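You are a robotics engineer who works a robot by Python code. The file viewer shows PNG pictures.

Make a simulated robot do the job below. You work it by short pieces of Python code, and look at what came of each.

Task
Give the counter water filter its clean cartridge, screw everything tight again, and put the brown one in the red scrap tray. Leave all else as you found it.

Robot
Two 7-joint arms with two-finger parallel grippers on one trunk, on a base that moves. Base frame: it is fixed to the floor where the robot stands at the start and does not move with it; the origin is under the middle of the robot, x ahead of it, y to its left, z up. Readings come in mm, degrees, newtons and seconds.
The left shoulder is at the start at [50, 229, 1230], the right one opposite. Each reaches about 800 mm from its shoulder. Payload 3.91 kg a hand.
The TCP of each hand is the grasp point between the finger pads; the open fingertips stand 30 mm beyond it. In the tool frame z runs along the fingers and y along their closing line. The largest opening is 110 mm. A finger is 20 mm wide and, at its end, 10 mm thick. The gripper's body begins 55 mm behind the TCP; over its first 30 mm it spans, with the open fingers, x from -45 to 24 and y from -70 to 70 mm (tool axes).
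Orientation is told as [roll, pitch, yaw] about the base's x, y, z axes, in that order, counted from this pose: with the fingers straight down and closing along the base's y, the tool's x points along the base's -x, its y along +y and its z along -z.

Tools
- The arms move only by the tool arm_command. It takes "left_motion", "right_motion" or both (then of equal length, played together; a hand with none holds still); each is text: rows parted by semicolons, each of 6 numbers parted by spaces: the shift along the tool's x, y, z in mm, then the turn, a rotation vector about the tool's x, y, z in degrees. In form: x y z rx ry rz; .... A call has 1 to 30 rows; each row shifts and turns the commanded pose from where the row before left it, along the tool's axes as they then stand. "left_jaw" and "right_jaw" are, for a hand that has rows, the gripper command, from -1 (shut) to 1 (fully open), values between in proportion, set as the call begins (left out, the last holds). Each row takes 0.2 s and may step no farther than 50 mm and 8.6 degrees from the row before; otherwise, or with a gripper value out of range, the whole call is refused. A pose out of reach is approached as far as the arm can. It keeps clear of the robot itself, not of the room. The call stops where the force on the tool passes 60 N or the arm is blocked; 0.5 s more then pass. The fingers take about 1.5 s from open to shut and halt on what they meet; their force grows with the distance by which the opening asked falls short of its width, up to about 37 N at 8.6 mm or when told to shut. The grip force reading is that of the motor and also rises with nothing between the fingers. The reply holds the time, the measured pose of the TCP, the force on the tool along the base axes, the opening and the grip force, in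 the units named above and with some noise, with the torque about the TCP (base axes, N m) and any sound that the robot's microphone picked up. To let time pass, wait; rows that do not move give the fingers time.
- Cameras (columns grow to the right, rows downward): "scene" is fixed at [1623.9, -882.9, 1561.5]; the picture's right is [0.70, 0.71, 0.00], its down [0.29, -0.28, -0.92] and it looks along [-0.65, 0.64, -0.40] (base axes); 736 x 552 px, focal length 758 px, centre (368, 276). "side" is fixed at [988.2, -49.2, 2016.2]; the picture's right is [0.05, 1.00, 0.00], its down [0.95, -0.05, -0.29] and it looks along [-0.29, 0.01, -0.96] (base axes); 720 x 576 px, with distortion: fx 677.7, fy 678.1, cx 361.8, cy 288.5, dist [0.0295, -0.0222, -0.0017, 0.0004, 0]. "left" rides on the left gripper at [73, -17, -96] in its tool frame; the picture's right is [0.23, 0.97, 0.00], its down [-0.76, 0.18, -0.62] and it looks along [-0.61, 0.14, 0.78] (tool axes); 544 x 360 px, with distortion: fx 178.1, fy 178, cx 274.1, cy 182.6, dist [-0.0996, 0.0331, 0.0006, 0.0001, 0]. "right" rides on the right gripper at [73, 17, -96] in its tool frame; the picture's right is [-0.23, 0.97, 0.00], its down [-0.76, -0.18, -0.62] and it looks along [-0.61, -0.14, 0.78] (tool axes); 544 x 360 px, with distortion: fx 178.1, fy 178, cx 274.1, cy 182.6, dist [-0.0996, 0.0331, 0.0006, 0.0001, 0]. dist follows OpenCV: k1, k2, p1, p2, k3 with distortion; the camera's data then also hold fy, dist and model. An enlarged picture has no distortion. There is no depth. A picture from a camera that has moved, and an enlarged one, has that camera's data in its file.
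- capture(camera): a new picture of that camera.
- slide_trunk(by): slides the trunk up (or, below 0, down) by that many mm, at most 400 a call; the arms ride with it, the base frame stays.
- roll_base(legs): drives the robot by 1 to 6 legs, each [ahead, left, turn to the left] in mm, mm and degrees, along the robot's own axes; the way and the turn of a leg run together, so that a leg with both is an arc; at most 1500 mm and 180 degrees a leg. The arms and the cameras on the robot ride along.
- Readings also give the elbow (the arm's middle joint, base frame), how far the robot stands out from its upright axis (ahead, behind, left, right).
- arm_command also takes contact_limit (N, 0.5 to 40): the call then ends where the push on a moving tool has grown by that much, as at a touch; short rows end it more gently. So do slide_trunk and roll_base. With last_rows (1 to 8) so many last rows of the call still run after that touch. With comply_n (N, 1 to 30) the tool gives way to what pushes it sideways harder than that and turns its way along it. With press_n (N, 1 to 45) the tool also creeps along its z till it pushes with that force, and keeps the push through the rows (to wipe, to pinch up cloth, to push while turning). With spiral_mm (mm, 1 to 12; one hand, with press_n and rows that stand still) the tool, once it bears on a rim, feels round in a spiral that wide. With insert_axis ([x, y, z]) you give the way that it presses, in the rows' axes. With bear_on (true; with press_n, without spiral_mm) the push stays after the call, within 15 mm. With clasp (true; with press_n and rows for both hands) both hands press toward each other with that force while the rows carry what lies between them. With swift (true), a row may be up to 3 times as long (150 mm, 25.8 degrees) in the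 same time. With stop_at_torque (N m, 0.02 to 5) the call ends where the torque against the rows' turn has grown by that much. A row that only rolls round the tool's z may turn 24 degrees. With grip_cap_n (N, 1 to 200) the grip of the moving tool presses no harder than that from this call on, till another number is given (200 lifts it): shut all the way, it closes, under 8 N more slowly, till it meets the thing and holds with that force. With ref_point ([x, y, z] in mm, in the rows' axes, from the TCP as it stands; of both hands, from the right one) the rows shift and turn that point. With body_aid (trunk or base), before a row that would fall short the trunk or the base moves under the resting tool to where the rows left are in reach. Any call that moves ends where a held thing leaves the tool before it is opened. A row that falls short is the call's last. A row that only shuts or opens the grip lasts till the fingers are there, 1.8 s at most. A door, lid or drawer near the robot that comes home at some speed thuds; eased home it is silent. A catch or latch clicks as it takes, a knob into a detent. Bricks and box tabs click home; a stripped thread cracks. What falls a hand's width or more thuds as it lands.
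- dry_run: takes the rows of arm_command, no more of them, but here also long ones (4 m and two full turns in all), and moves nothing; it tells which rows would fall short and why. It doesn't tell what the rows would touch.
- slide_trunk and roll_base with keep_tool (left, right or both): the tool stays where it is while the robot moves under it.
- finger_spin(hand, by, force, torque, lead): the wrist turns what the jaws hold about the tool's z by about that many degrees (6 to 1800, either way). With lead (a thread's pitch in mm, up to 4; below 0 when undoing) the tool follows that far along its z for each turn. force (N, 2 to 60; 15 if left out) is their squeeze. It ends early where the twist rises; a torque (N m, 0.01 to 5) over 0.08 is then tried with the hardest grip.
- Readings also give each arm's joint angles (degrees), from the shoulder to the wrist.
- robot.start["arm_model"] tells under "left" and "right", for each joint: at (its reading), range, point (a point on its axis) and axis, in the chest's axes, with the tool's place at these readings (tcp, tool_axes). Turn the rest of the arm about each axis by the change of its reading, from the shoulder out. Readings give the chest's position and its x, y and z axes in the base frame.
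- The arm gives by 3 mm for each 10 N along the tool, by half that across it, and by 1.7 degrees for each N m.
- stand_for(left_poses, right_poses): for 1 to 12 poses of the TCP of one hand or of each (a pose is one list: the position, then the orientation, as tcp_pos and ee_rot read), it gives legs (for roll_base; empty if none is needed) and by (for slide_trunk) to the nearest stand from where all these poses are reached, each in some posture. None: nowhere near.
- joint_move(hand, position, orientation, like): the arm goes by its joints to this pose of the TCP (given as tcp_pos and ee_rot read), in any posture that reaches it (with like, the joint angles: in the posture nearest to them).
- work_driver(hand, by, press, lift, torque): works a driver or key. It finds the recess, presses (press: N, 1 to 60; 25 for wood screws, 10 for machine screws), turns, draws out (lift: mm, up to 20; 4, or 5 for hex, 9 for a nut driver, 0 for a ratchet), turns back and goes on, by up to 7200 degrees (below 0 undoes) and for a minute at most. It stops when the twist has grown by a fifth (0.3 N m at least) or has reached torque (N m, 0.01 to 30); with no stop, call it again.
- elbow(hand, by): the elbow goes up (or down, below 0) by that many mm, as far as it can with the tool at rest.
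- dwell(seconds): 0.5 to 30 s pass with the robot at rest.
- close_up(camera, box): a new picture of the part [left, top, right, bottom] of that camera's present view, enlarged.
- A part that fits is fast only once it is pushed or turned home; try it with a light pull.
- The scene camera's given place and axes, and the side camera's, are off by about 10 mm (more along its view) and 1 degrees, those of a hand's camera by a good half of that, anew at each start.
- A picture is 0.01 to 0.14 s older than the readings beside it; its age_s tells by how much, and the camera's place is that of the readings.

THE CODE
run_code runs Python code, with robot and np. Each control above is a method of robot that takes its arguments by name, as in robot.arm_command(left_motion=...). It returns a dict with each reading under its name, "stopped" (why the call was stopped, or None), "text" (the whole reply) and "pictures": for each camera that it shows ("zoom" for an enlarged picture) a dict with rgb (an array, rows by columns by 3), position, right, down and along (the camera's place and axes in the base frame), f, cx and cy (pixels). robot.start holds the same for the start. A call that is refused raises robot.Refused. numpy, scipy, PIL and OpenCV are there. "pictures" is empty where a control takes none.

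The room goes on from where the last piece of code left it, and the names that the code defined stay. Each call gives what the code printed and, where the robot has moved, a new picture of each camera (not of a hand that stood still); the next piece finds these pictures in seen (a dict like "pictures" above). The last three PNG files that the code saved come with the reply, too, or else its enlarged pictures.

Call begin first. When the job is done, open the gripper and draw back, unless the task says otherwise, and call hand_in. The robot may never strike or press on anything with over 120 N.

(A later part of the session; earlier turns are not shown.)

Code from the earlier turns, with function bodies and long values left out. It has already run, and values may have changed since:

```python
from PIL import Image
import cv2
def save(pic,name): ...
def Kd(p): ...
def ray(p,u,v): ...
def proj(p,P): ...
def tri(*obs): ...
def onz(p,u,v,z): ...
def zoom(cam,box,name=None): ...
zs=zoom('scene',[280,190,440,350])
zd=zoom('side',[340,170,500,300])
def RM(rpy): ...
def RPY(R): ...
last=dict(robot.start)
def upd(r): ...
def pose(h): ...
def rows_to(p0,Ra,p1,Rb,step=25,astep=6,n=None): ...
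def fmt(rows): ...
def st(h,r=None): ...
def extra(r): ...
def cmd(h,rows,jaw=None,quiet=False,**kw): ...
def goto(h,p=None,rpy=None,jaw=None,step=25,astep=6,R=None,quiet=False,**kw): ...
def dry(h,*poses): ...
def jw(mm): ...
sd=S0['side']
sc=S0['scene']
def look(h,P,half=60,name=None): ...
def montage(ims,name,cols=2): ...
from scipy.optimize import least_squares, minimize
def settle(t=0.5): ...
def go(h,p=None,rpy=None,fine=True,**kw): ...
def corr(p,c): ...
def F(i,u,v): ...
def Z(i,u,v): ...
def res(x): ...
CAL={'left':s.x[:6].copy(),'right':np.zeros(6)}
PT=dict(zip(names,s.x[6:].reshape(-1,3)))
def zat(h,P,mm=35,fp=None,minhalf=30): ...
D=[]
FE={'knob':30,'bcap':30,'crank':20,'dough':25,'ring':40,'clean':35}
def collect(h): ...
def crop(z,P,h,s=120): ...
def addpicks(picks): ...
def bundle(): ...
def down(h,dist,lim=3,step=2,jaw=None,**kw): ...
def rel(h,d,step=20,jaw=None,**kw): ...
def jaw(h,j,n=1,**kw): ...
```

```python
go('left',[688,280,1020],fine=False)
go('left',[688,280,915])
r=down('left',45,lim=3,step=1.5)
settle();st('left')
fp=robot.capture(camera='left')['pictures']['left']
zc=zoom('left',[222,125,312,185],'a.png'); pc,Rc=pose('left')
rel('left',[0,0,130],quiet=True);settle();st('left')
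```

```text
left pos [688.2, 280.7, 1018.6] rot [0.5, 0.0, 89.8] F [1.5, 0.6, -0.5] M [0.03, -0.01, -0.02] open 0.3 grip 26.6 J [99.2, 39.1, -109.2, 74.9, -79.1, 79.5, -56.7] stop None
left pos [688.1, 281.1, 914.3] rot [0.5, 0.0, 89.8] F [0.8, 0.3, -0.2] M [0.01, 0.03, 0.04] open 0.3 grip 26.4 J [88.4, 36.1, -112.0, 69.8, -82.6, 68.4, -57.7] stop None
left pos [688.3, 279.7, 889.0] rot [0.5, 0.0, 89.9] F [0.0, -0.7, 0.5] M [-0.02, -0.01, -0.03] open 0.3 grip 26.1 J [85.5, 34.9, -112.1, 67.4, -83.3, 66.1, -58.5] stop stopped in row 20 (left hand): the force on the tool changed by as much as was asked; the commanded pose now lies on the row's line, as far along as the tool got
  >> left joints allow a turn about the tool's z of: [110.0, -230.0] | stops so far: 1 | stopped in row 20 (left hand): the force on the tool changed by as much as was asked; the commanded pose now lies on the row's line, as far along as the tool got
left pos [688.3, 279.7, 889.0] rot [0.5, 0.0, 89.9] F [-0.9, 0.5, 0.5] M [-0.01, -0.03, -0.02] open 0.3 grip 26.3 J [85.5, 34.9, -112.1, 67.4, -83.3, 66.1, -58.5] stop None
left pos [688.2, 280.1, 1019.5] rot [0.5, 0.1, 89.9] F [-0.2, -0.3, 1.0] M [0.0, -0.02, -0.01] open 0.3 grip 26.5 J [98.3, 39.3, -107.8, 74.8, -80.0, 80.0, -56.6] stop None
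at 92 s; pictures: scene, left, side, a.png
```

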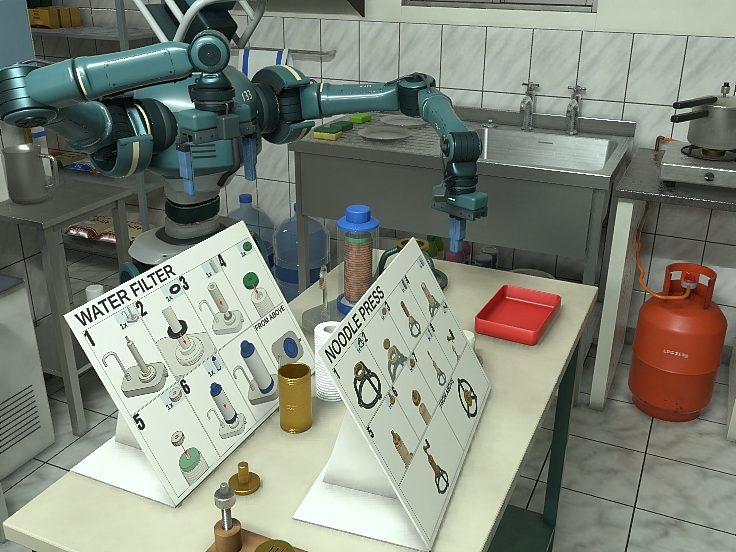

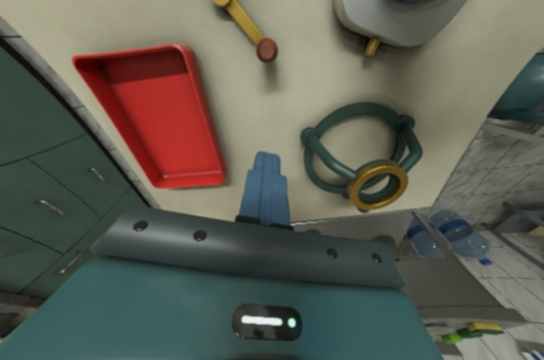

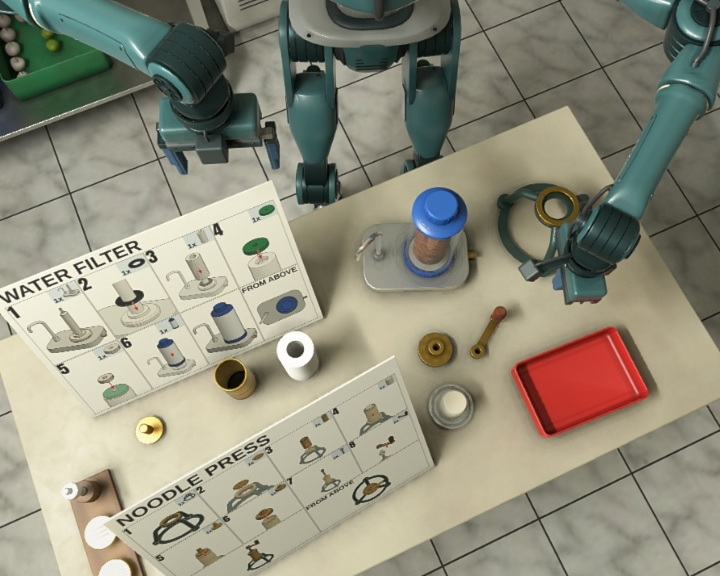

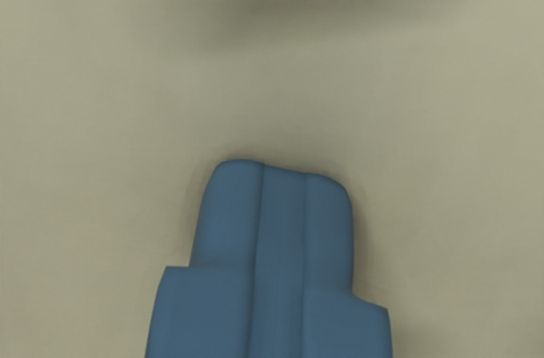

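```python
ZT=859.
for i in (20,48,15): D[i].pop('uv',None)
def bundle():
    ns=list(FE);ds=[d for d in D if 'uv' in d]
    def res(x):
        c={'left':x[:6],'right':x[6:12]};X=dict(zip(ns,x[12:].reshape(-1,3)));out=[]
        for d in ds:
            out+=list((proj(corr(d['z'],c[d['h']]),X[d['n']])[0]-d['uv'])*(1000/d['z']['f'])/(6 if d['n']=='knob' else 3.5))
        return np.r_[out,x[:3]/4,x[3:6]/.5,x[6:9]/4,x[9:12]/.5,(X['knob'][2]-1101.5)/.5]
    s=least_squares(res,np.r_[CAL['left'],CAL['right'],np.array([PT[n] for n in ns]).ravel()],loss='soft_l1')
    sig=np.sqrt(np.diag(np.linalg.inv(s.jac.T@s.jac)))
    CAL['left']=s.x[:6].copy();CAL['right']=s.x[6:12].copy()
    print(CAL,'rms',np.std(s.fun),sig[:12])
    for n,P,sg in zip(ns,s.x[12:].reshape(-1,3),sig[12:].reshape(-1,3)): PT[n]=P.copy();print(n,P,sg)
bundle()
q=corr(zc,CAL['left'])
for t in ([10,0,30],[10,-10,30],[10,10,30],[0,0,30]): print(t,proj(q,pc+Rc@np.array(t,float)))
ims=[];FX=[]
for cam in ('side','scene'):
    CAL[cam]=np.zeros(6)
    for n in FE:
        z=zat(cam,PT[n],30,minhalf=48);FX.append((cam,n,z))
        im=crop(z,PT[n],cam,150);cv2.putText(im,n,(3,18),0,.6,(255,255,0),2);ims.append(im)
montage(ims,'a.png',6)
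```

```text
{'left': array([ 7.1 , -1.66, -8.15,  0.07, -0.29,  0.03]), 'right': array([-2.63,  0.4 , -1.44, -0.11,  0.46, -0.23])} rms 0.8196547877621343 [1.12 1.33 1.35 0.22 0.16 0.13 1.   1.23 1.17 0.17 0.14 0.12]
knob [ 589.5    92.35 1101.46] [0.71 0.61 0.5 ]
bcap [756.32  91.15 891.36] [0.59 0.51 1.83]
crank [763.65 162.89 874.89] [0.69 0.65 1.96]
dough [854.72 109.63 917.99] [1.29 0.79 2.48]
ring [540.46 309.81 955.83] [0.86 1.46 2.19]
clean [ 766.94 -137.86  984.74] [0.59 0.68 1.71]
[10, 0, 30] [[289.44 147.11]]
[10, -10, 30] [[219.25 132.71]]
[10, 10, 30] [[358.36 161.25]]
[0, 0, 30] [[275.4  207.09]]
at 92 s; pictures: a.png
```

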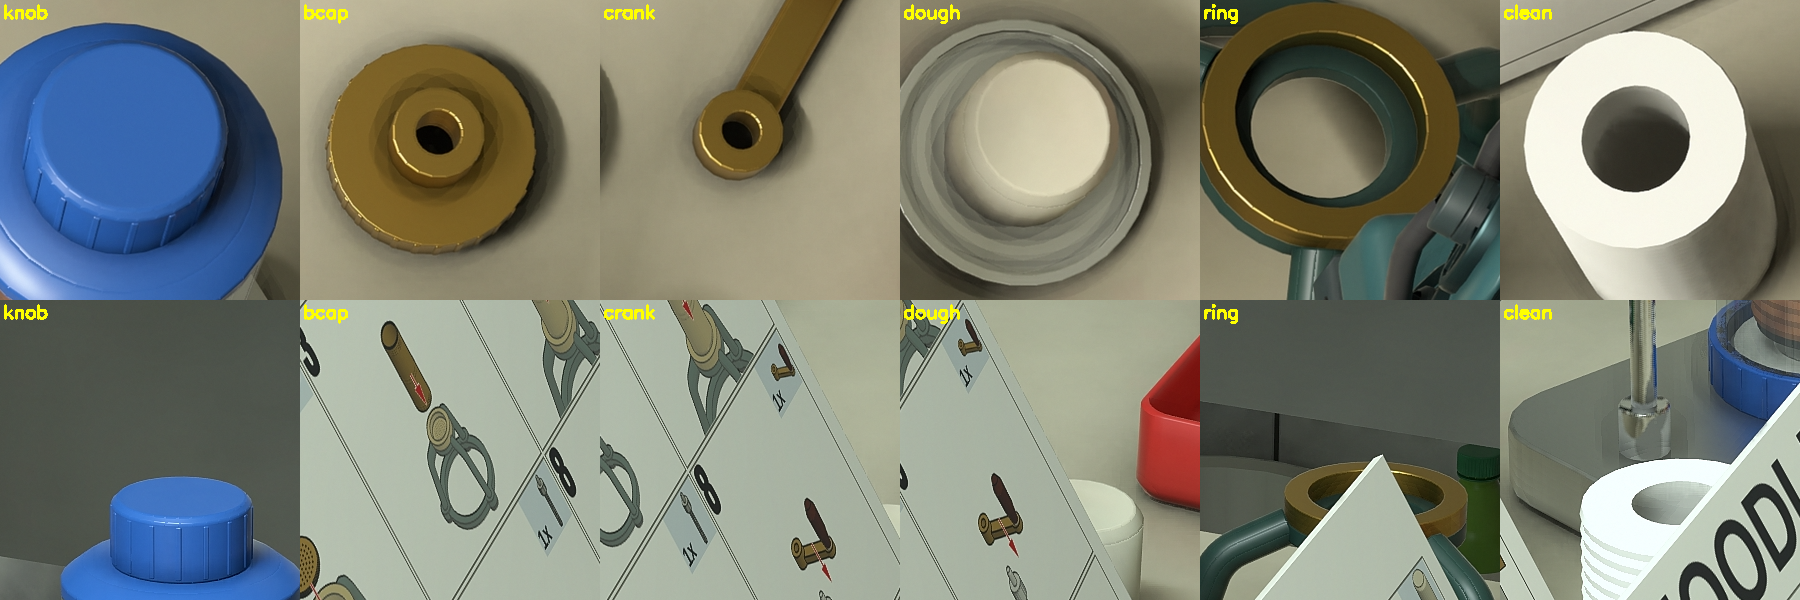

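```python
pk={('side','knob'):(130,131),('side','bcap'):(139,132),('side','crank'):(140,130),('side','dough'):(143,127),('side','ring'):(133,118),('side','clean'):(136,138),
('scene','knob'):(182,199),('scene','dough'):(181,205),('scene','ring'):(176,193),('scene','clean'):(176,203)}
for cam in ('side','scene'):
    ob=[]
    for c,n,z in FX:
        if c==cam and (c,n) in pk:
            u,v=proj(z,PT[n])[0];a,b=pk[(c,n)];ob.append((z,n,np.array([int(u)+a-150,int(v)+b-150])))
    def res(x): return np.r_[np.concatenate([(proj(corr(z,x),PT[n])[0]-uv)/3 for z,n,uv in ob]),x[:3]/12,x[3:]/1]
    s=least_squares(res,np.zeros(6));CAL[cam]=s.x;print(cam,s.x,s.fun)
def C(p,cam): return corr(p,CAL[cam])
zd_=C(zd,'side');zs2=C(zs,'scene');sdc=C(sd,'side');scc=C(sc,'scene')
print('spout foot top',tri((zs2,249,423),(zd_,175,368)))
print('spout top',tri((zs2,245,262),(zd_,172,283)))
print('spout tip',tri((zs2,234,341),(zd_,80,398)))
for n,uv in [('c NR',(108,242)),('c FR',(110,530)),('c FL',(578,515)),('L mid',(575,380)),('N mid',(250,237))]: print(n,onz(zd_,*uv,881))
print('base corner',tri((zs2,168,440),(zd_,108,290)))
for n,uv,z in [('tab NL',(568,107),ZT),('tab N mid',(300,215),ZT),('tray',(513,368),884),('tray',(615,327),884),('tray',(648,394),884),('tray',(543,437),884),('brass cyl',(233,375),955),('WF bot',(324,318),ZT),('WF bot',(96,417),ZT),('NP bot',(436,465),ZT),('press foot',(545,270),870)]:
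    print(n,onz(sdc,*uv,z))
print('WF top L',tri((sdc,272,181),(scc,242,220)))
print('WF top R',tri((sdc,0,290),(scc,64,316)))
print('NP top L',tri((sdc,394,357),(scc,414,237)))
print('NP top R',tri((sdc,104,520),(scc,320,352)))
print('tray corner',tri((scc,561,297),(sdc,648,394)))
```

```text
side [ 3.67 -2.61  2.26 -0.36  0.03  0.59] [-0.08 -0.73  0.14 -0.7   0.18 -0.84 -0.43  0.89 -0.07  0.9   0.29  0.49  0.31 -0.22  0.19 -0.36  0.03  0.59]
scene [ -3.98 -10.35   4.16   0.23  -0.21  -0.27] [-0.56 -0.68 -0.52 -0.27  0.6   0.73  0.48  0.22 -0.33 -0.86  0.35  0.23 -0.21 -0.27]
spout foot top (array([587.7 ,   4.21, 904.  ]), [0.21, 0.21])
spout top (array([ 592.04,    0.47, 1006.74]), [0.09, 0.09])
spout tip (array([623.49, -34.9 , 979.55]), [0.73, 0.73])
c NR [523.89 -18.36 881.  ]
c FR [645.   -24.72 881.  ]
c FL [649.68 158.84 881.  ]
L mid [593.74 163.47 881.  ]
N mid [525.11  38.96 881.  ]
base corner (array([545.67, -20.42, 886.11]), [1.1, 1.1])
tab NL [296.65 389.42 859.  ]
tab N mid [ 489.36 -133.24  859.  ]
tray [798.77 217.11 884.  ]
tray [738.65 398.69 884.  ]
tray [854.79 433.9  884.  ]
tray [914.33 251.73 884.  ]
brass cyl [ 795.8  -239.81  955.  ]
WF bot [687.14 -97.43 859.  ]
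WF bot [ 836.08 -487.04  859.  ]
NP bot [947.66  76.51 859.  ]
press foot [625.39 298.23 870.  ]
WF top L (array([ 548.53, -151.65, 1125.7 ]), [0.33, 0.33])
WF top R (array([ 684.43, -534.29, 1114.63]), [4.07, 4.07])
NP top L (array([ 815.45,    5.91, 1125.14]), [0.98, 0.98])
NP top R (array([1000.37, -365.69, 1124.51]), [3.84, 3.84])
tray corner (array([856.06, 431.64, 890.29]), [0.68, 0.68])
at 92 s; pictures: none, as the robot has not moved
```

```python
AX=np.array([589.6,92.4])
go('left',[688,280,1175],fine=False)
go('left',[*AX,1175],[0,0,-30],jaw=jw(70),fine=False)
go('left',[*AX,1140])
r=down('left',26,lim=4,step=2)
go('left',[*AX,1114])
def circ(P,r,n=72):
    t=np.linspace(0,2*np.pi,n);return np.array(P)+np.c_[r*np.cos(t),r*np.sin(t),0*t]
def overlay(z,cam,curves,name=None,sc=2):
    im=cv2.resize(z['rgb'],None,fx=sc,fy=sc,interpolation=cv2.INTER_CUBIC)
    q=C(z,cam);cols=[(255,255,0),(255,0,0),(0,255,0),(255,0,255),(0,255,255)]
    for k,c in enumerate(curves):
        uv=(proj(q,c)+.5)*sc-.5
        for u,v in uv:
            if abs(u)<1e4 and abs(v)<1e4: cv2.circle(im,(int(round(u)),int(round(v))),1,cols[k%5],-1)
    if name: Image.fromarray(im).save(name)
    return im
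z=zat('left',[*AX,1095],35);p,R=pose('left')
overlay(z,'left',[circ([p[0],p[1],1100.5],24),circ([p[0],p[1],1080],24)],'a.png')
zoom('scene',[310,160,410,260],'b.png');
```

```text
left pos [686.4, 280.8, 1175.7] rot [0.5, 0.0, 89.8] F [0.1, 0.9, 0.1] M [0.05, 0.01, -0.02] open 0.3 grip 27.3 J [111.9, 37.3, -102.7, 69.6, -73.7, 97.2, -58.9] stop None
left pos [591.5, 92.6, 1175.9] rot [0.0, 0.0, -29.7] F [0.0, 0.2, 0.7] M [-0.04, -0.01, 0.0] open 70.1 grip 0.1 J [109.2, 24.7, -91.1, 90.8, -72.5, 96.6, -142.6] stop None
left pos [589.1, 91.9, 1140.1] rot [0.1, -0.1, -30.0] F [-0.5, 0.1, -0.2] M [-0.05, 0.02, 0.02] open 70.1 grip 0.0 J [105.9, 25.5, -92.7, 93.9, -75.6, 93.2, -141.7] stop None
left pos [589.8, 91.5, 1114.0] rot [0.1, -0.1, -30.0] F [-0.4, 0.2, 0.9] M [0.01, 0.02, 0.0] open 70.1 grip 0.0 J [103.3, 25.8, -94.0, 95.2, -78.0, 90.8, -141.1] stop None
  >> left joints allow a turn about the tool's z of: [30.0, -340.0] | stops so far: 1
left pos [589.2, 91.0, 1113.1] rot [0.1, -0.1, -30.0] F [0.7, 0.3, -0.5] M [0.02, 0.01, -0.01] open 70.1 grip 0.1 J [103.3, 25.8, -94.0, 95.2, -78.1, 90.8, -141.0] stop None
at 107 s; pictures: scene, left, side, a.png, b.png
```

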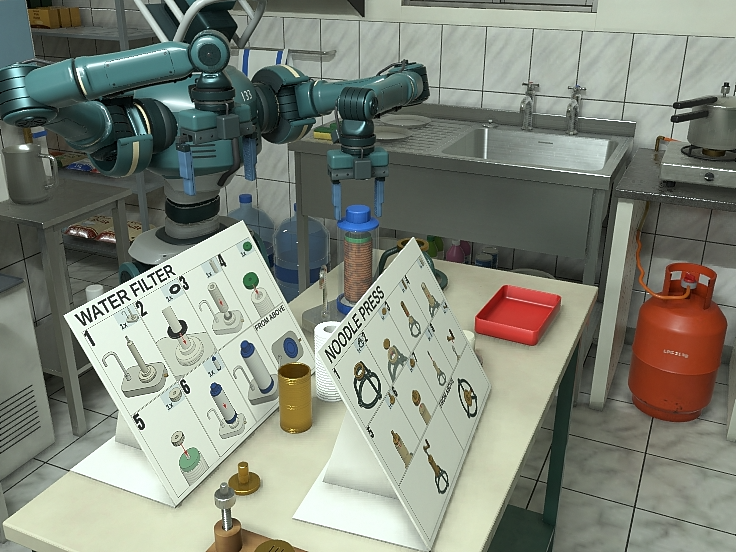

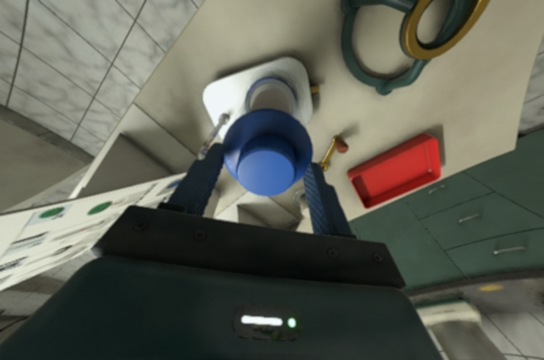

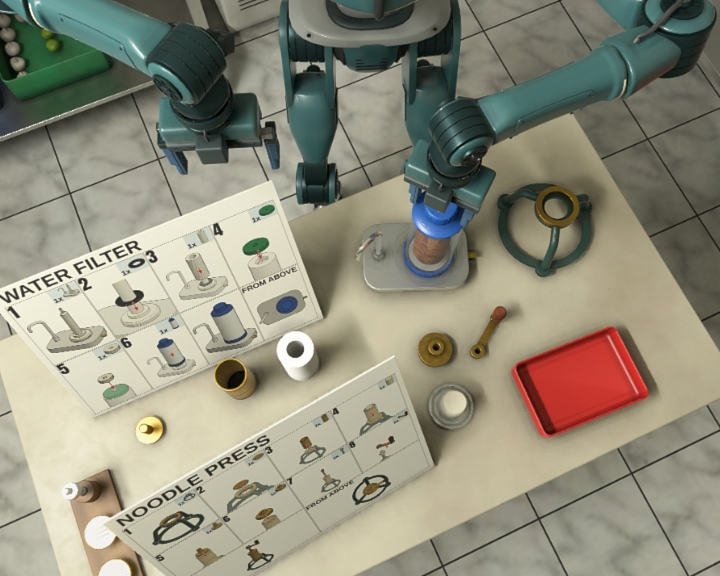

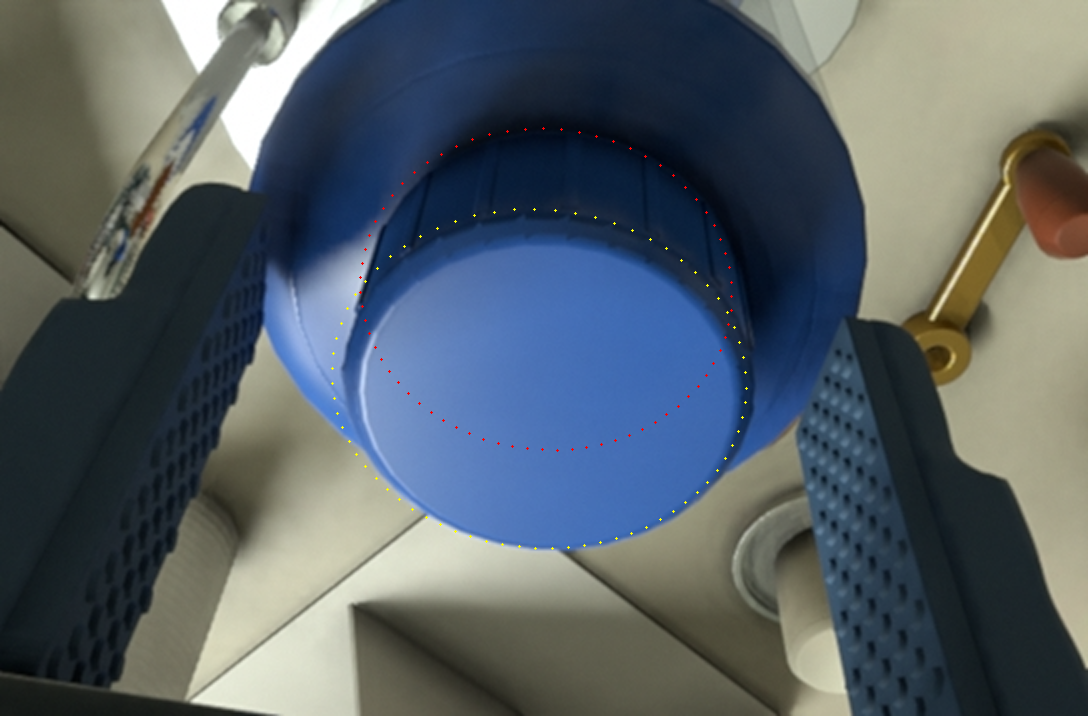

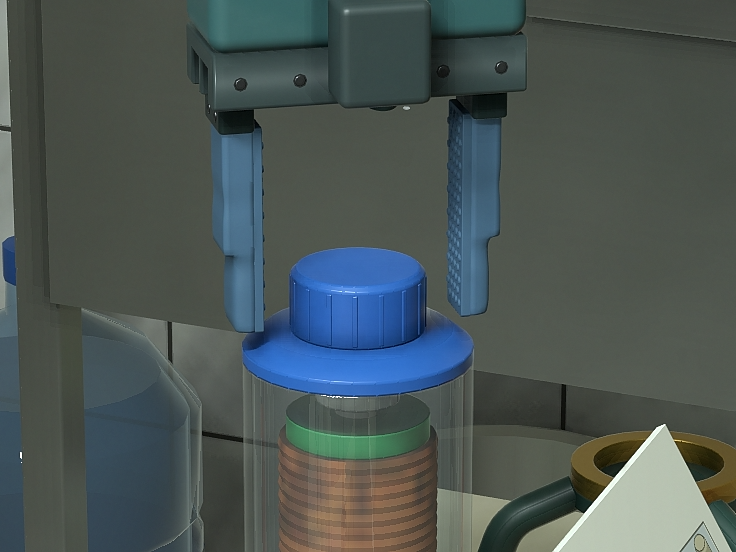

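```python
rel('left',[0.8,1.0,0],quiet=True);settle();st('left')
jaw('left',-1);settle();st('left')
b0=zoom('side',[340,190,500,310])
for i in range(3):
    r=cmd('left',[[0,0,0,0,0,-1]]*3,stop_at_torque=0.8)
    if r['stopped']:break
b1=zoom('side',[340,190,500,310])
montage([b0,b1],'a.png')
```

```text
left pos [589.8, 91.9, 1112.1] rot [0.1, -0.1, -30.0] F [-0.6, -1.2, 0.3] M [0.0, 0.02, 0.0] open 70.1 grip 0.0 J [103.2, 25.9, -94.0, 95.1, -78.2, 90.7, -141.2] stop None
left pos [589.6, 91.5, 1112.1] rot [0.0, -0.1, -30.0] F [-1.5, -1.2, 0.3] M [-0.01, -0.01, 0.04] open 46.9 grip 36.7 J [103.2, 25.9, -94.0, 95.1, -78.1, 90.7, -141.2] stop None
  >> left joints allow a turn about the tool's z of: [30.0, -340.0] | stops so far: 1
left pos [589.6, 91.5, 1112.1] rot [0.0, -0.1, -30.0] F [-2.4, -1.8, -0.7] M [0.0, 0.02, 0.03] open 46.9 grip 35.9 J [103.2, 25.9, -94.0, 95.1, -78.1, 90.7, -141.2] stop None
left pos [589.6, 91.5, 1112.1] rot [0.0, -0.2, -27.8] F [-1.7, -1.9, 0.7] M [0.01, -0.01, -0.4] open 46.9 grip 36.9 J [103.2, 25.9, -94.1, 95.1, -78.1, 90.6, -138.9] stop None
  >> left joints allow a turn about the tool's z of: [30.0, -330.0] | stops so far: 1
left pos [589.6, 91.5, 1112.2] rot [0.0, -0.1, -24.7] F [-1.3, -3.0, 0.4] M [0.03, 0.04, -0.39] open 46.9 grip 36.8 J [103.3, 25.9, -94.2, 95.1, -78.0, 90.5, -135.9] stop None
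  >> left joints allow a turn about the tool's z of: [30.0, -330.0] | stops so far: 1
left pos [589.6, 91.4, 1112.2] rot [0.0, -0.1, -21.6] F [-4.0, 0.6, 0.9] M [-0.02, -0.02, -0.36] open 46.9 grip 36.9 J [103.4, 25.8, -94.3, 95.0, -77.9, 90.5, -132.9] stop None
  >> left joints allow a turn about the tool's z of: [40.0, -330.0] | stops so far: 1
at 112 s; pictures: scene, left, side, a.png
```

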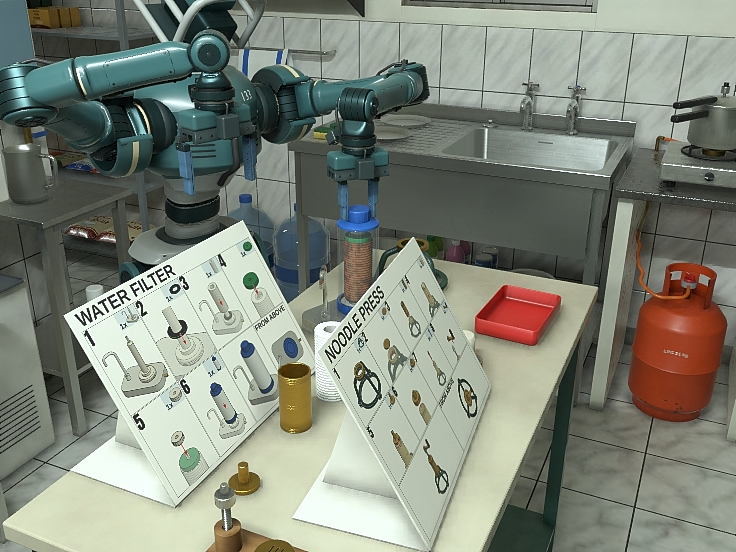

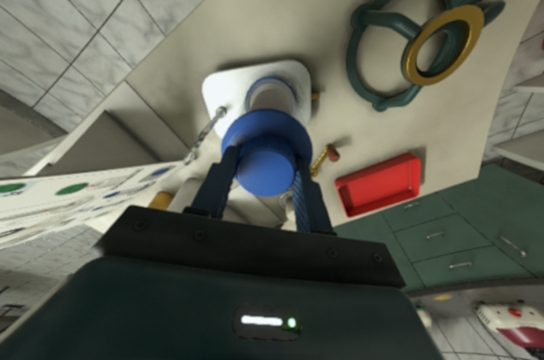

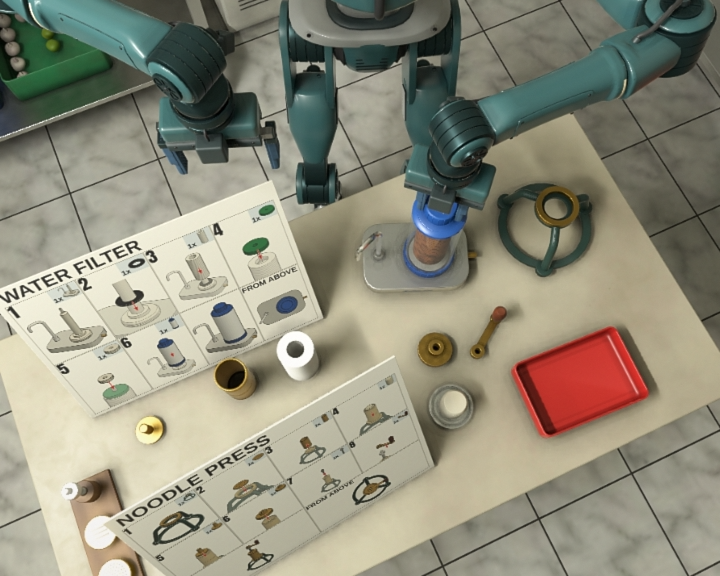

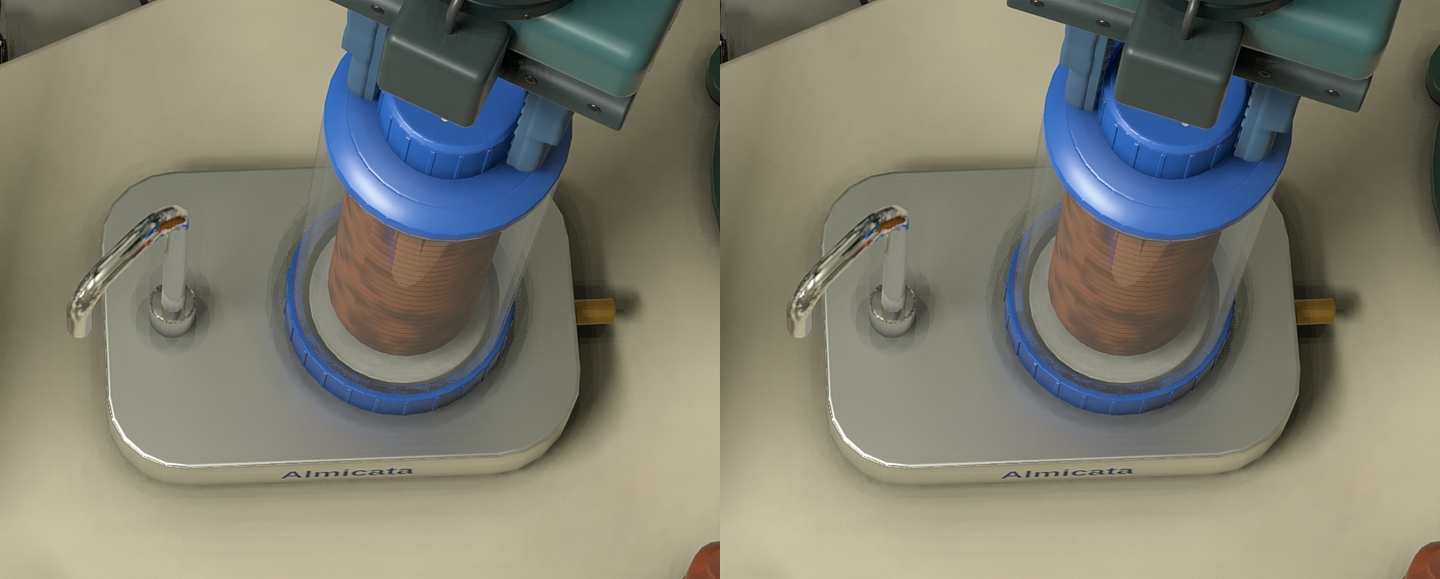

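```python
def brief(h):
    print(np.array(last[h+'_tcp_pos']),'yaw',last[h+'_ee_rot'][2],'F',np.array(last[h+'_wrist_force']),'M',np.array(last[h+'_moment']),'op',last[h+'_opening'],'j7',last[h+'_joint angles'][6],last['stopped'] or '')
turned=8.4
for i in range(10):
    r=cmd('left',[[0,0,-0.035,0,0,-5]]*6+[[0]*6]*3,stop_at_torque=0.6,quiet=True);brief('left')
    if r['stopped']:break
    turned+=30
    if abs(r['left_wrist_force'][2])>15 or np.hypot(*r['left_wrist_force'][:2])>12: break
b1=zoom('side',[340,190,500,310]);b2=zoom('scene',[310,240,410,340])
montage([b1,b2],'a.png')
```

```text
[ 589.6   91.4 1112.4] yaw 9.1 F [-1.6 -2.7  2.2] M [-0.02  0.03 -0.04] op 46.9 j7 -102.6 
[ 589.6   91.4 1112.7] yaw 39.1 F [-0.4 -2.   1. ] M [ 0.01 -0.01 -0.02] op 46.9 j7 -72.9 
[ 589.1   92.  1113.4] yaw 68.8 F [-3.5  1.3 -0.3] M [ 0.   -0.03 -0.05] op 46.9 j7 -43.7 
[ 589.    92.1 1113.7] yaw 98.8 F [-1.3 -1.6  4.5] M [ 0.19  0.21 -0.03] op 46.9 j7 -14.3 
[ 589.    92.1 1113.9] yaw 129.2 F [ 0.1 -0.3  2.9] M [0.02 0.   0.01] op 46.9 j7 15.5 
[ 589.7   92.  1113.1] yaw 159.0 F [-1.  -0.5  5.1] M [ 0.04  0.02 -0.06] op 46.9 j7 44.1 
[ 589.7   92.  1113.3] yaw -170.9 F [-4.   0.5  4.9] M [ 0.    0.02 -0.08] op 46.9 j7 73.1 
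[ 589.7   92.1 1113.6] yaw -140.6 F [-0.8 -1.4  4.6] M [ 0.06  0.03 -0.07] op 46.9 j7 102.0 
[ 589.5   89.7 1114.3] yaw -110.7 F [-1.5 -0.2  6.5] M [ 0.01  0.12 -0.06] op 46.9 j7 130.0 
[ 589.6   89.7 1114.6] yaw -80.9 F [-3.8  1.5  7. ] M [ 0.04  0.07 -0.11] op 46.9 j7 157.5
at 131 s; pictures: scene, left, side, a.png
```

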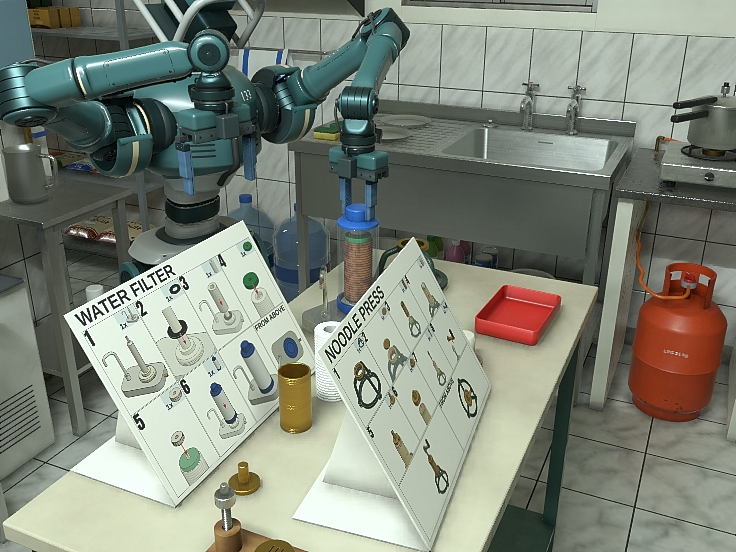

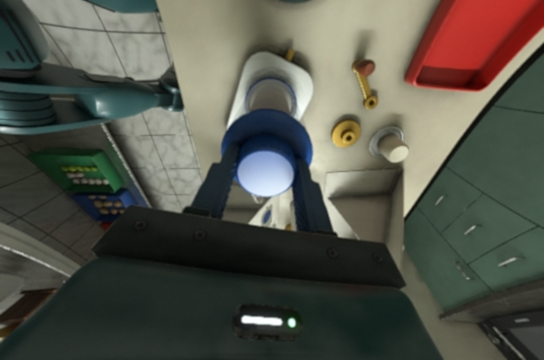

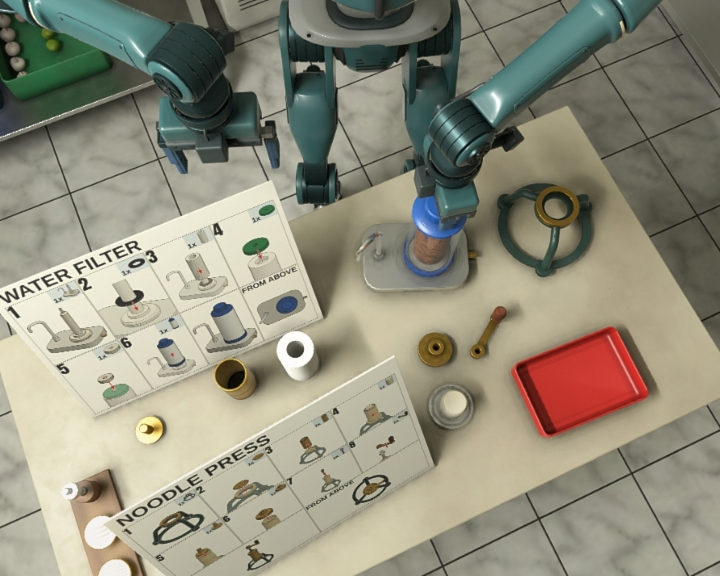

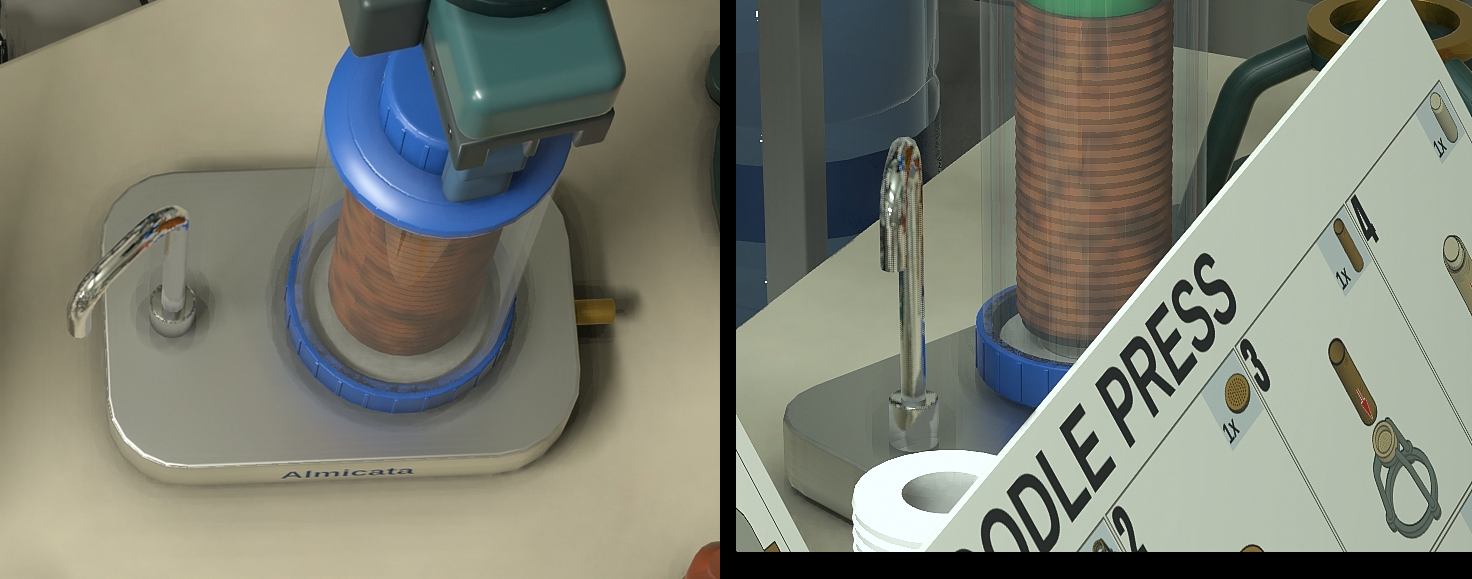

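```python
for i in range(5):
    r=cmd('left',[[0,0,-1,0,0,0]]+[[0]*6]*3,quiet=True);brief('left')
    if r['left_wrist_force'][2]<-5: break
```

```text
[ 589.6   89.7 1114.6] yaw -80.9 F [-1.5 -0.8  4.6] M [ 0.06  0.07 -0.03] op 46.9 j7 157.6 
[ 589.6   89.7 1114.6] yaw -80.9 F [-2.9 -1.8  1.8] M [-0.02  0.   -0.03] op 46.9 j7 157.6 
[ 589.6   89.7 1114.6] yaw -80.9 F [-2.2 -0.9 -0.1] M [ 0.01 -0.04 -0.02] op 46.9 j7 157.6 
[ 589.6   89.7 1114.6] yaw -80.9 F [-3.4 -1.1 -1.4] M [-0.06 -0.06  0.  ] op 46.9 j7 157.6 
[ 589.6   89.7 1114.6] yaw -80.9 F [-1.9 -2.4 -3.6] M [-0.04 -0.07 -0.04] op 46.9 j7 157.7
at 135 s; pictures: scene, side
```

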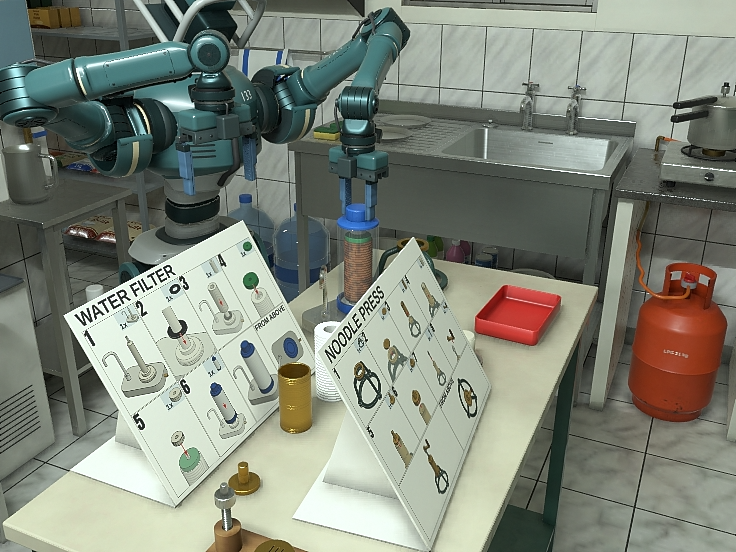

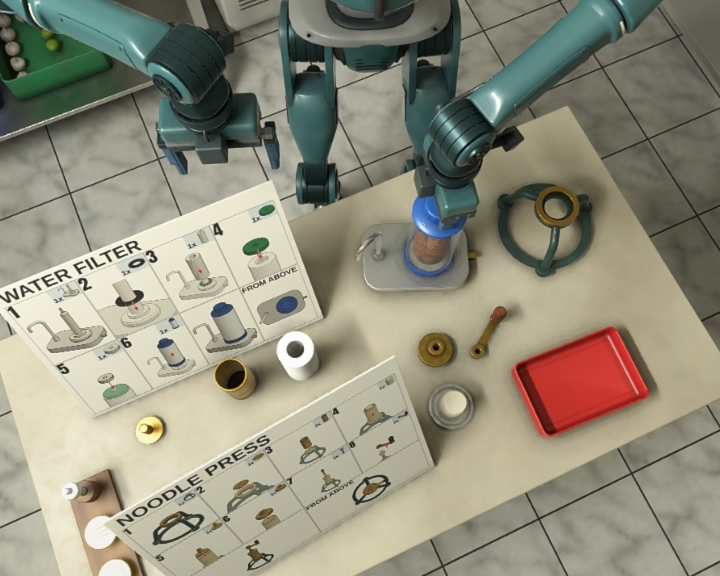

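```python
nup=0
for i in range(4):
    r=cmd('left',[[0,0,-1,0,0,0]]+[[0]*6]*3,quiet=True);brief('left');nup+=1
    if r['left_wrist_force'][2]<-8: break
```

```text
[ 589.6   89.7 1114.6] yaw -80.9 F [-3.2  0.4 -5.3] M [-0.05 -0.02  0.01] op 46.9 j7 157.7 
[ 589.6   89.7 1114.6] yaw -80.9 F [ -1.8  -0.5 -11.4] M [-0.01 -0.1   0.05] op 46.9 j7 157.7
at 137 s; pictures: scene, side
```

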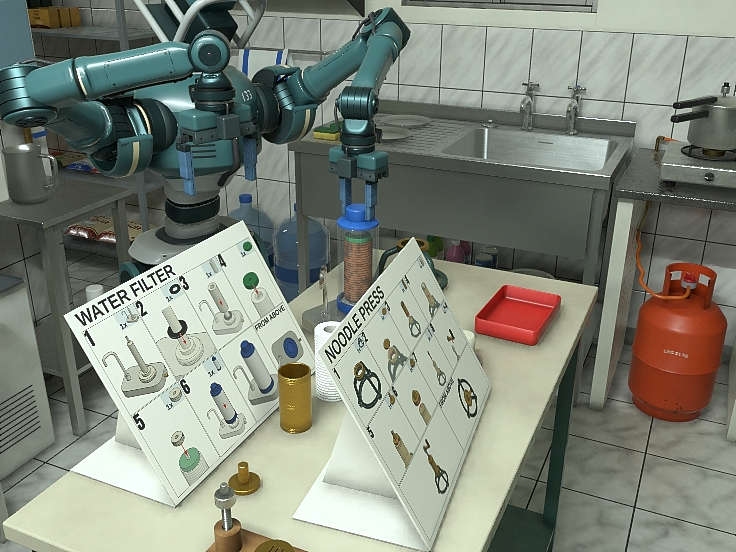

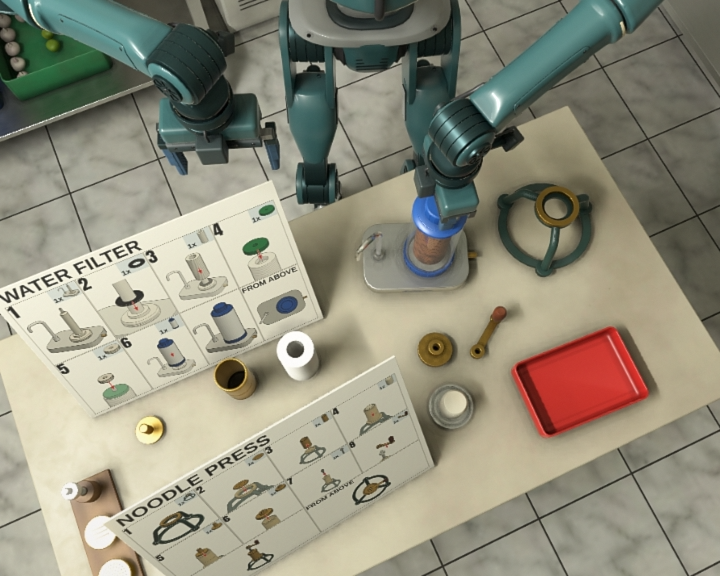

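```python
cmd('left',[[0,0,2,0,0,0]]*2+[[0]*6]*3,quiet=True);brief('left')
jaw('left',jw(64),quiet=True);settle();brief('left')
cmd('left',[[0,0,0,0,0,20]]*15,quiet=True);settle();brief('left')
z=zat('left',[*AX,1095],35);p,R=pose('left')
overlay(z,'left',[circ([p[0],p[1],1103],24),circ([p[0],p[1],1083],24)],'a.png');st('left')
```

```text
[ 589.7   89.7 1114.6] yaw -80.9 F [-2.9 -0.9 -5.3] M [0.05 0.01 0.03] op 46.9 j7 157.6 
[ 589.6   89.7 1114.6] yaw -80.9 F [1.  0.4 0. ] M [-0.04 -0.03 -0.03] op 63.7 j7 157.6 
[ 590.1   92.5 1115.4] yaw -20.9 F [-0.2 -0.1 -0.1] M [0.01 0.01 0.01] op 63.7 j7 -132.1 
left pos [590.1, 92.5, 1115.4] rot [0.1, -0.1, -20.9] F [-0.2, -0.1, -0.1] M [0.01, 0.01, 0.01] open 63.7 grip 0.2 J [103.3, 25.8, -93.7, 95.0, -78.0, 91.1, -132.1] stop None
at 145 s; pictures: scene, left, side, a.png
```

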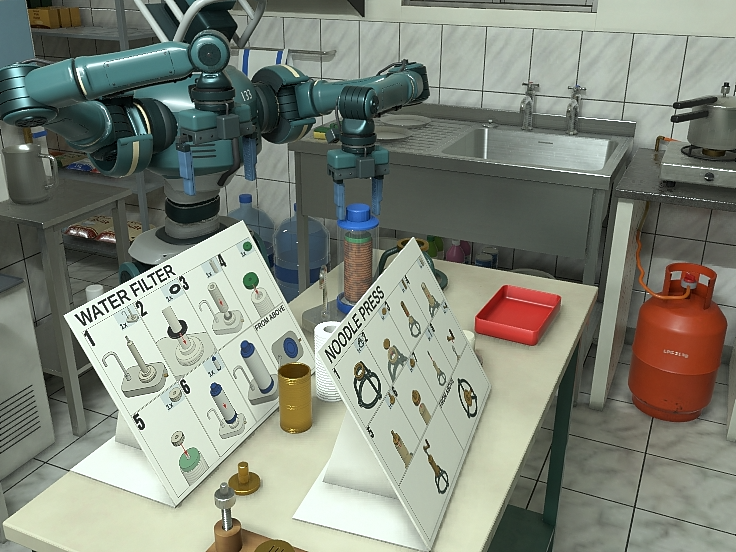

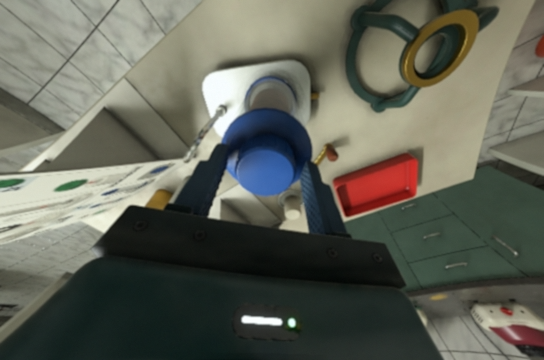

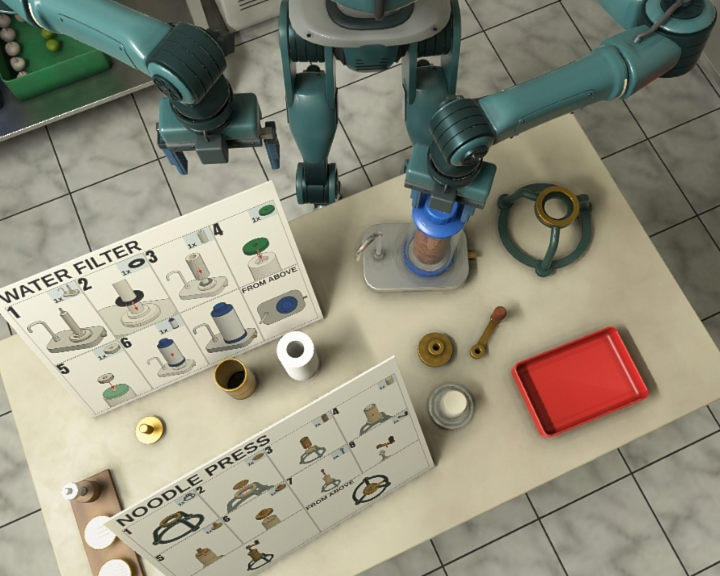

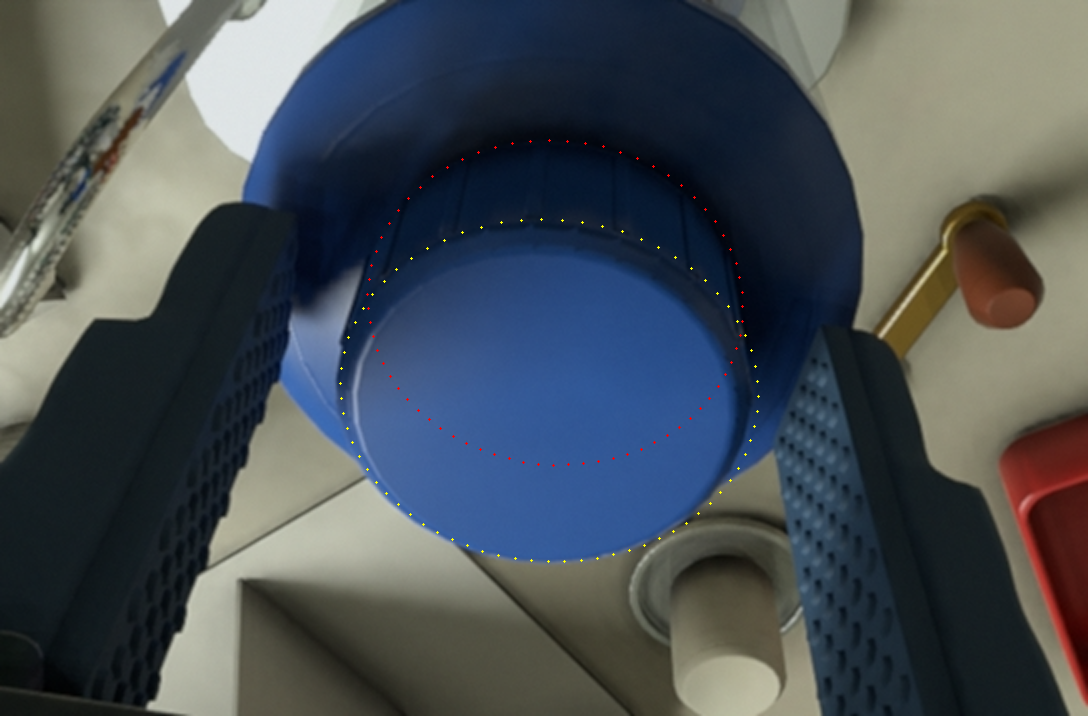

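```python
jaw('left',-1,quiet=True);settle();brief('left')
turned=309.
z0=pose('left')[0][2]
for i in range(15):
    fz=last['left_wrist_force'][2]
    dz=np.clip((fz+6.5)*0.25,-0.5,1.2)+0.17
    r=cmd('left',[[0,0,-dz/4,0,0,-5]]*4+[[0]*6]*4,stop_at_torque=0.6,quiet=True);turned+=20;print(turned,round(dz,2),end=' ');brief('left')
    if r['stopped']:break
    if pose('left')[0][2]-z0>(turned-309)/360*4+3: print('free?');break
    if r['left_joint angles'][6]>150:break
```

```text
[ 590.    92.2 1115.5] yaw -21.0 F [-0.7 -0.7 -0.4] M [ 0.01 -0.01  0.02] op 46.7 j7 -132.1 
329.0 1.37 [ 590.    92.3 1115.7] yaw -1.0 F [-1.7 -1.4 -2.7] M [ 0.01 -0.06 -0.06] op 46.7 j7 -112.5 
349.0 1.12 [ 590.    92.4 1115.8] yaw 19.1 F [-1.1 -0.6 -5.3] M [-0.03 -0.02  0.03] op 46.7 j7 -92.6 
369.0 0.47 [ 590.2   92.1 1116.5] yaw 38.9 F [-1.3 -0.5 -5.5] M [-0.01 -0.04  0.02] op 46.7 j7 -73.0 
389.0 0.42 [ 590.3   92.1 1116.7] yaw 59.1 F [-2.8 -1.3 -7.8] M [-0.02 -0.04 -0.04] op 46.7 j7 -53.2 
409.0 -0.15 [ 590.1   92.2 1116.8] yaw 79.0 F [-3.6 -0.2 -5.5] M [ 0.18  0.17 -0.02] op 46.7 j7 -33.6 
429.0 0.42 [ 590.    92.2 1117. ] yaw 99.0 F [-2.6 -1.1 -4.3] M [ 0.2   0.19 -0.04] op 46.7 j7 -14.3 
449.0 0.72 [ 590.1   92.7 1116.3] yaw 118.9 F [-2.6 -3.3 -8.1] M [ 0.16  0.16 -0.03] op 46.7 j7 5.1 
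469.0 -0.23 [ 589.9   92.6 1116.4] yaw 139.2 F [-2.7 -0.9 -6.4] M [-0.06  0.21 -0.03] op 46.7 j7 24.9 
489.0 0.19 [ 589.9   92.5 1116.6] yaw 158.8 F [-2.2 -0.3 -9.4] M [-0.01 -0.04  0.05] op 46.7 j7 44.1 
509.0 -0.33 [ 590.2   92.4 1116.8] yaw 179.0 F [-2.7 -0.9 -6.8] M [ 0.01 -0.03 -0.01] op 46.7 j7 63.5 
529.0 0.1 [ 589.    91.  1116.3] yaw -160.8 F [-3.3 -2.7 -3.7] M [ 0.02 -0.03 -0.05] op 46.7 j7 82.7 
549.0 0.87 [ 589.2   90.9 1116.5] yaw -141.1 F [-3.3 -1.7 -7. ] M [ 0.01 -0.01  0.  ] op 46.7 j7 101.8 
569.0 0.05 [ 589.4   90.8 1116.7] yaw -121.1 F [-3.6 -1.1 -7.7] M [ 0.02 -0.01  0.  ] op 46.7 j7 120.6 
589.0 -0.13 [ 589.3   90.8 1116.8] yaw -100.9 F [-2.9 -1.2 -4.5] M [0.02 0.02 0.  ] op 46.7 j7 139.1 
609.0 0.67 [ 589.7   90.9 1117.6] yaw -80.9 F [-2.1 -1.6 -6.3] M [ 0.   -0.02 -0.06] op 46.7 j7 157.5
at 172 s; pictures: scene, left, side
```

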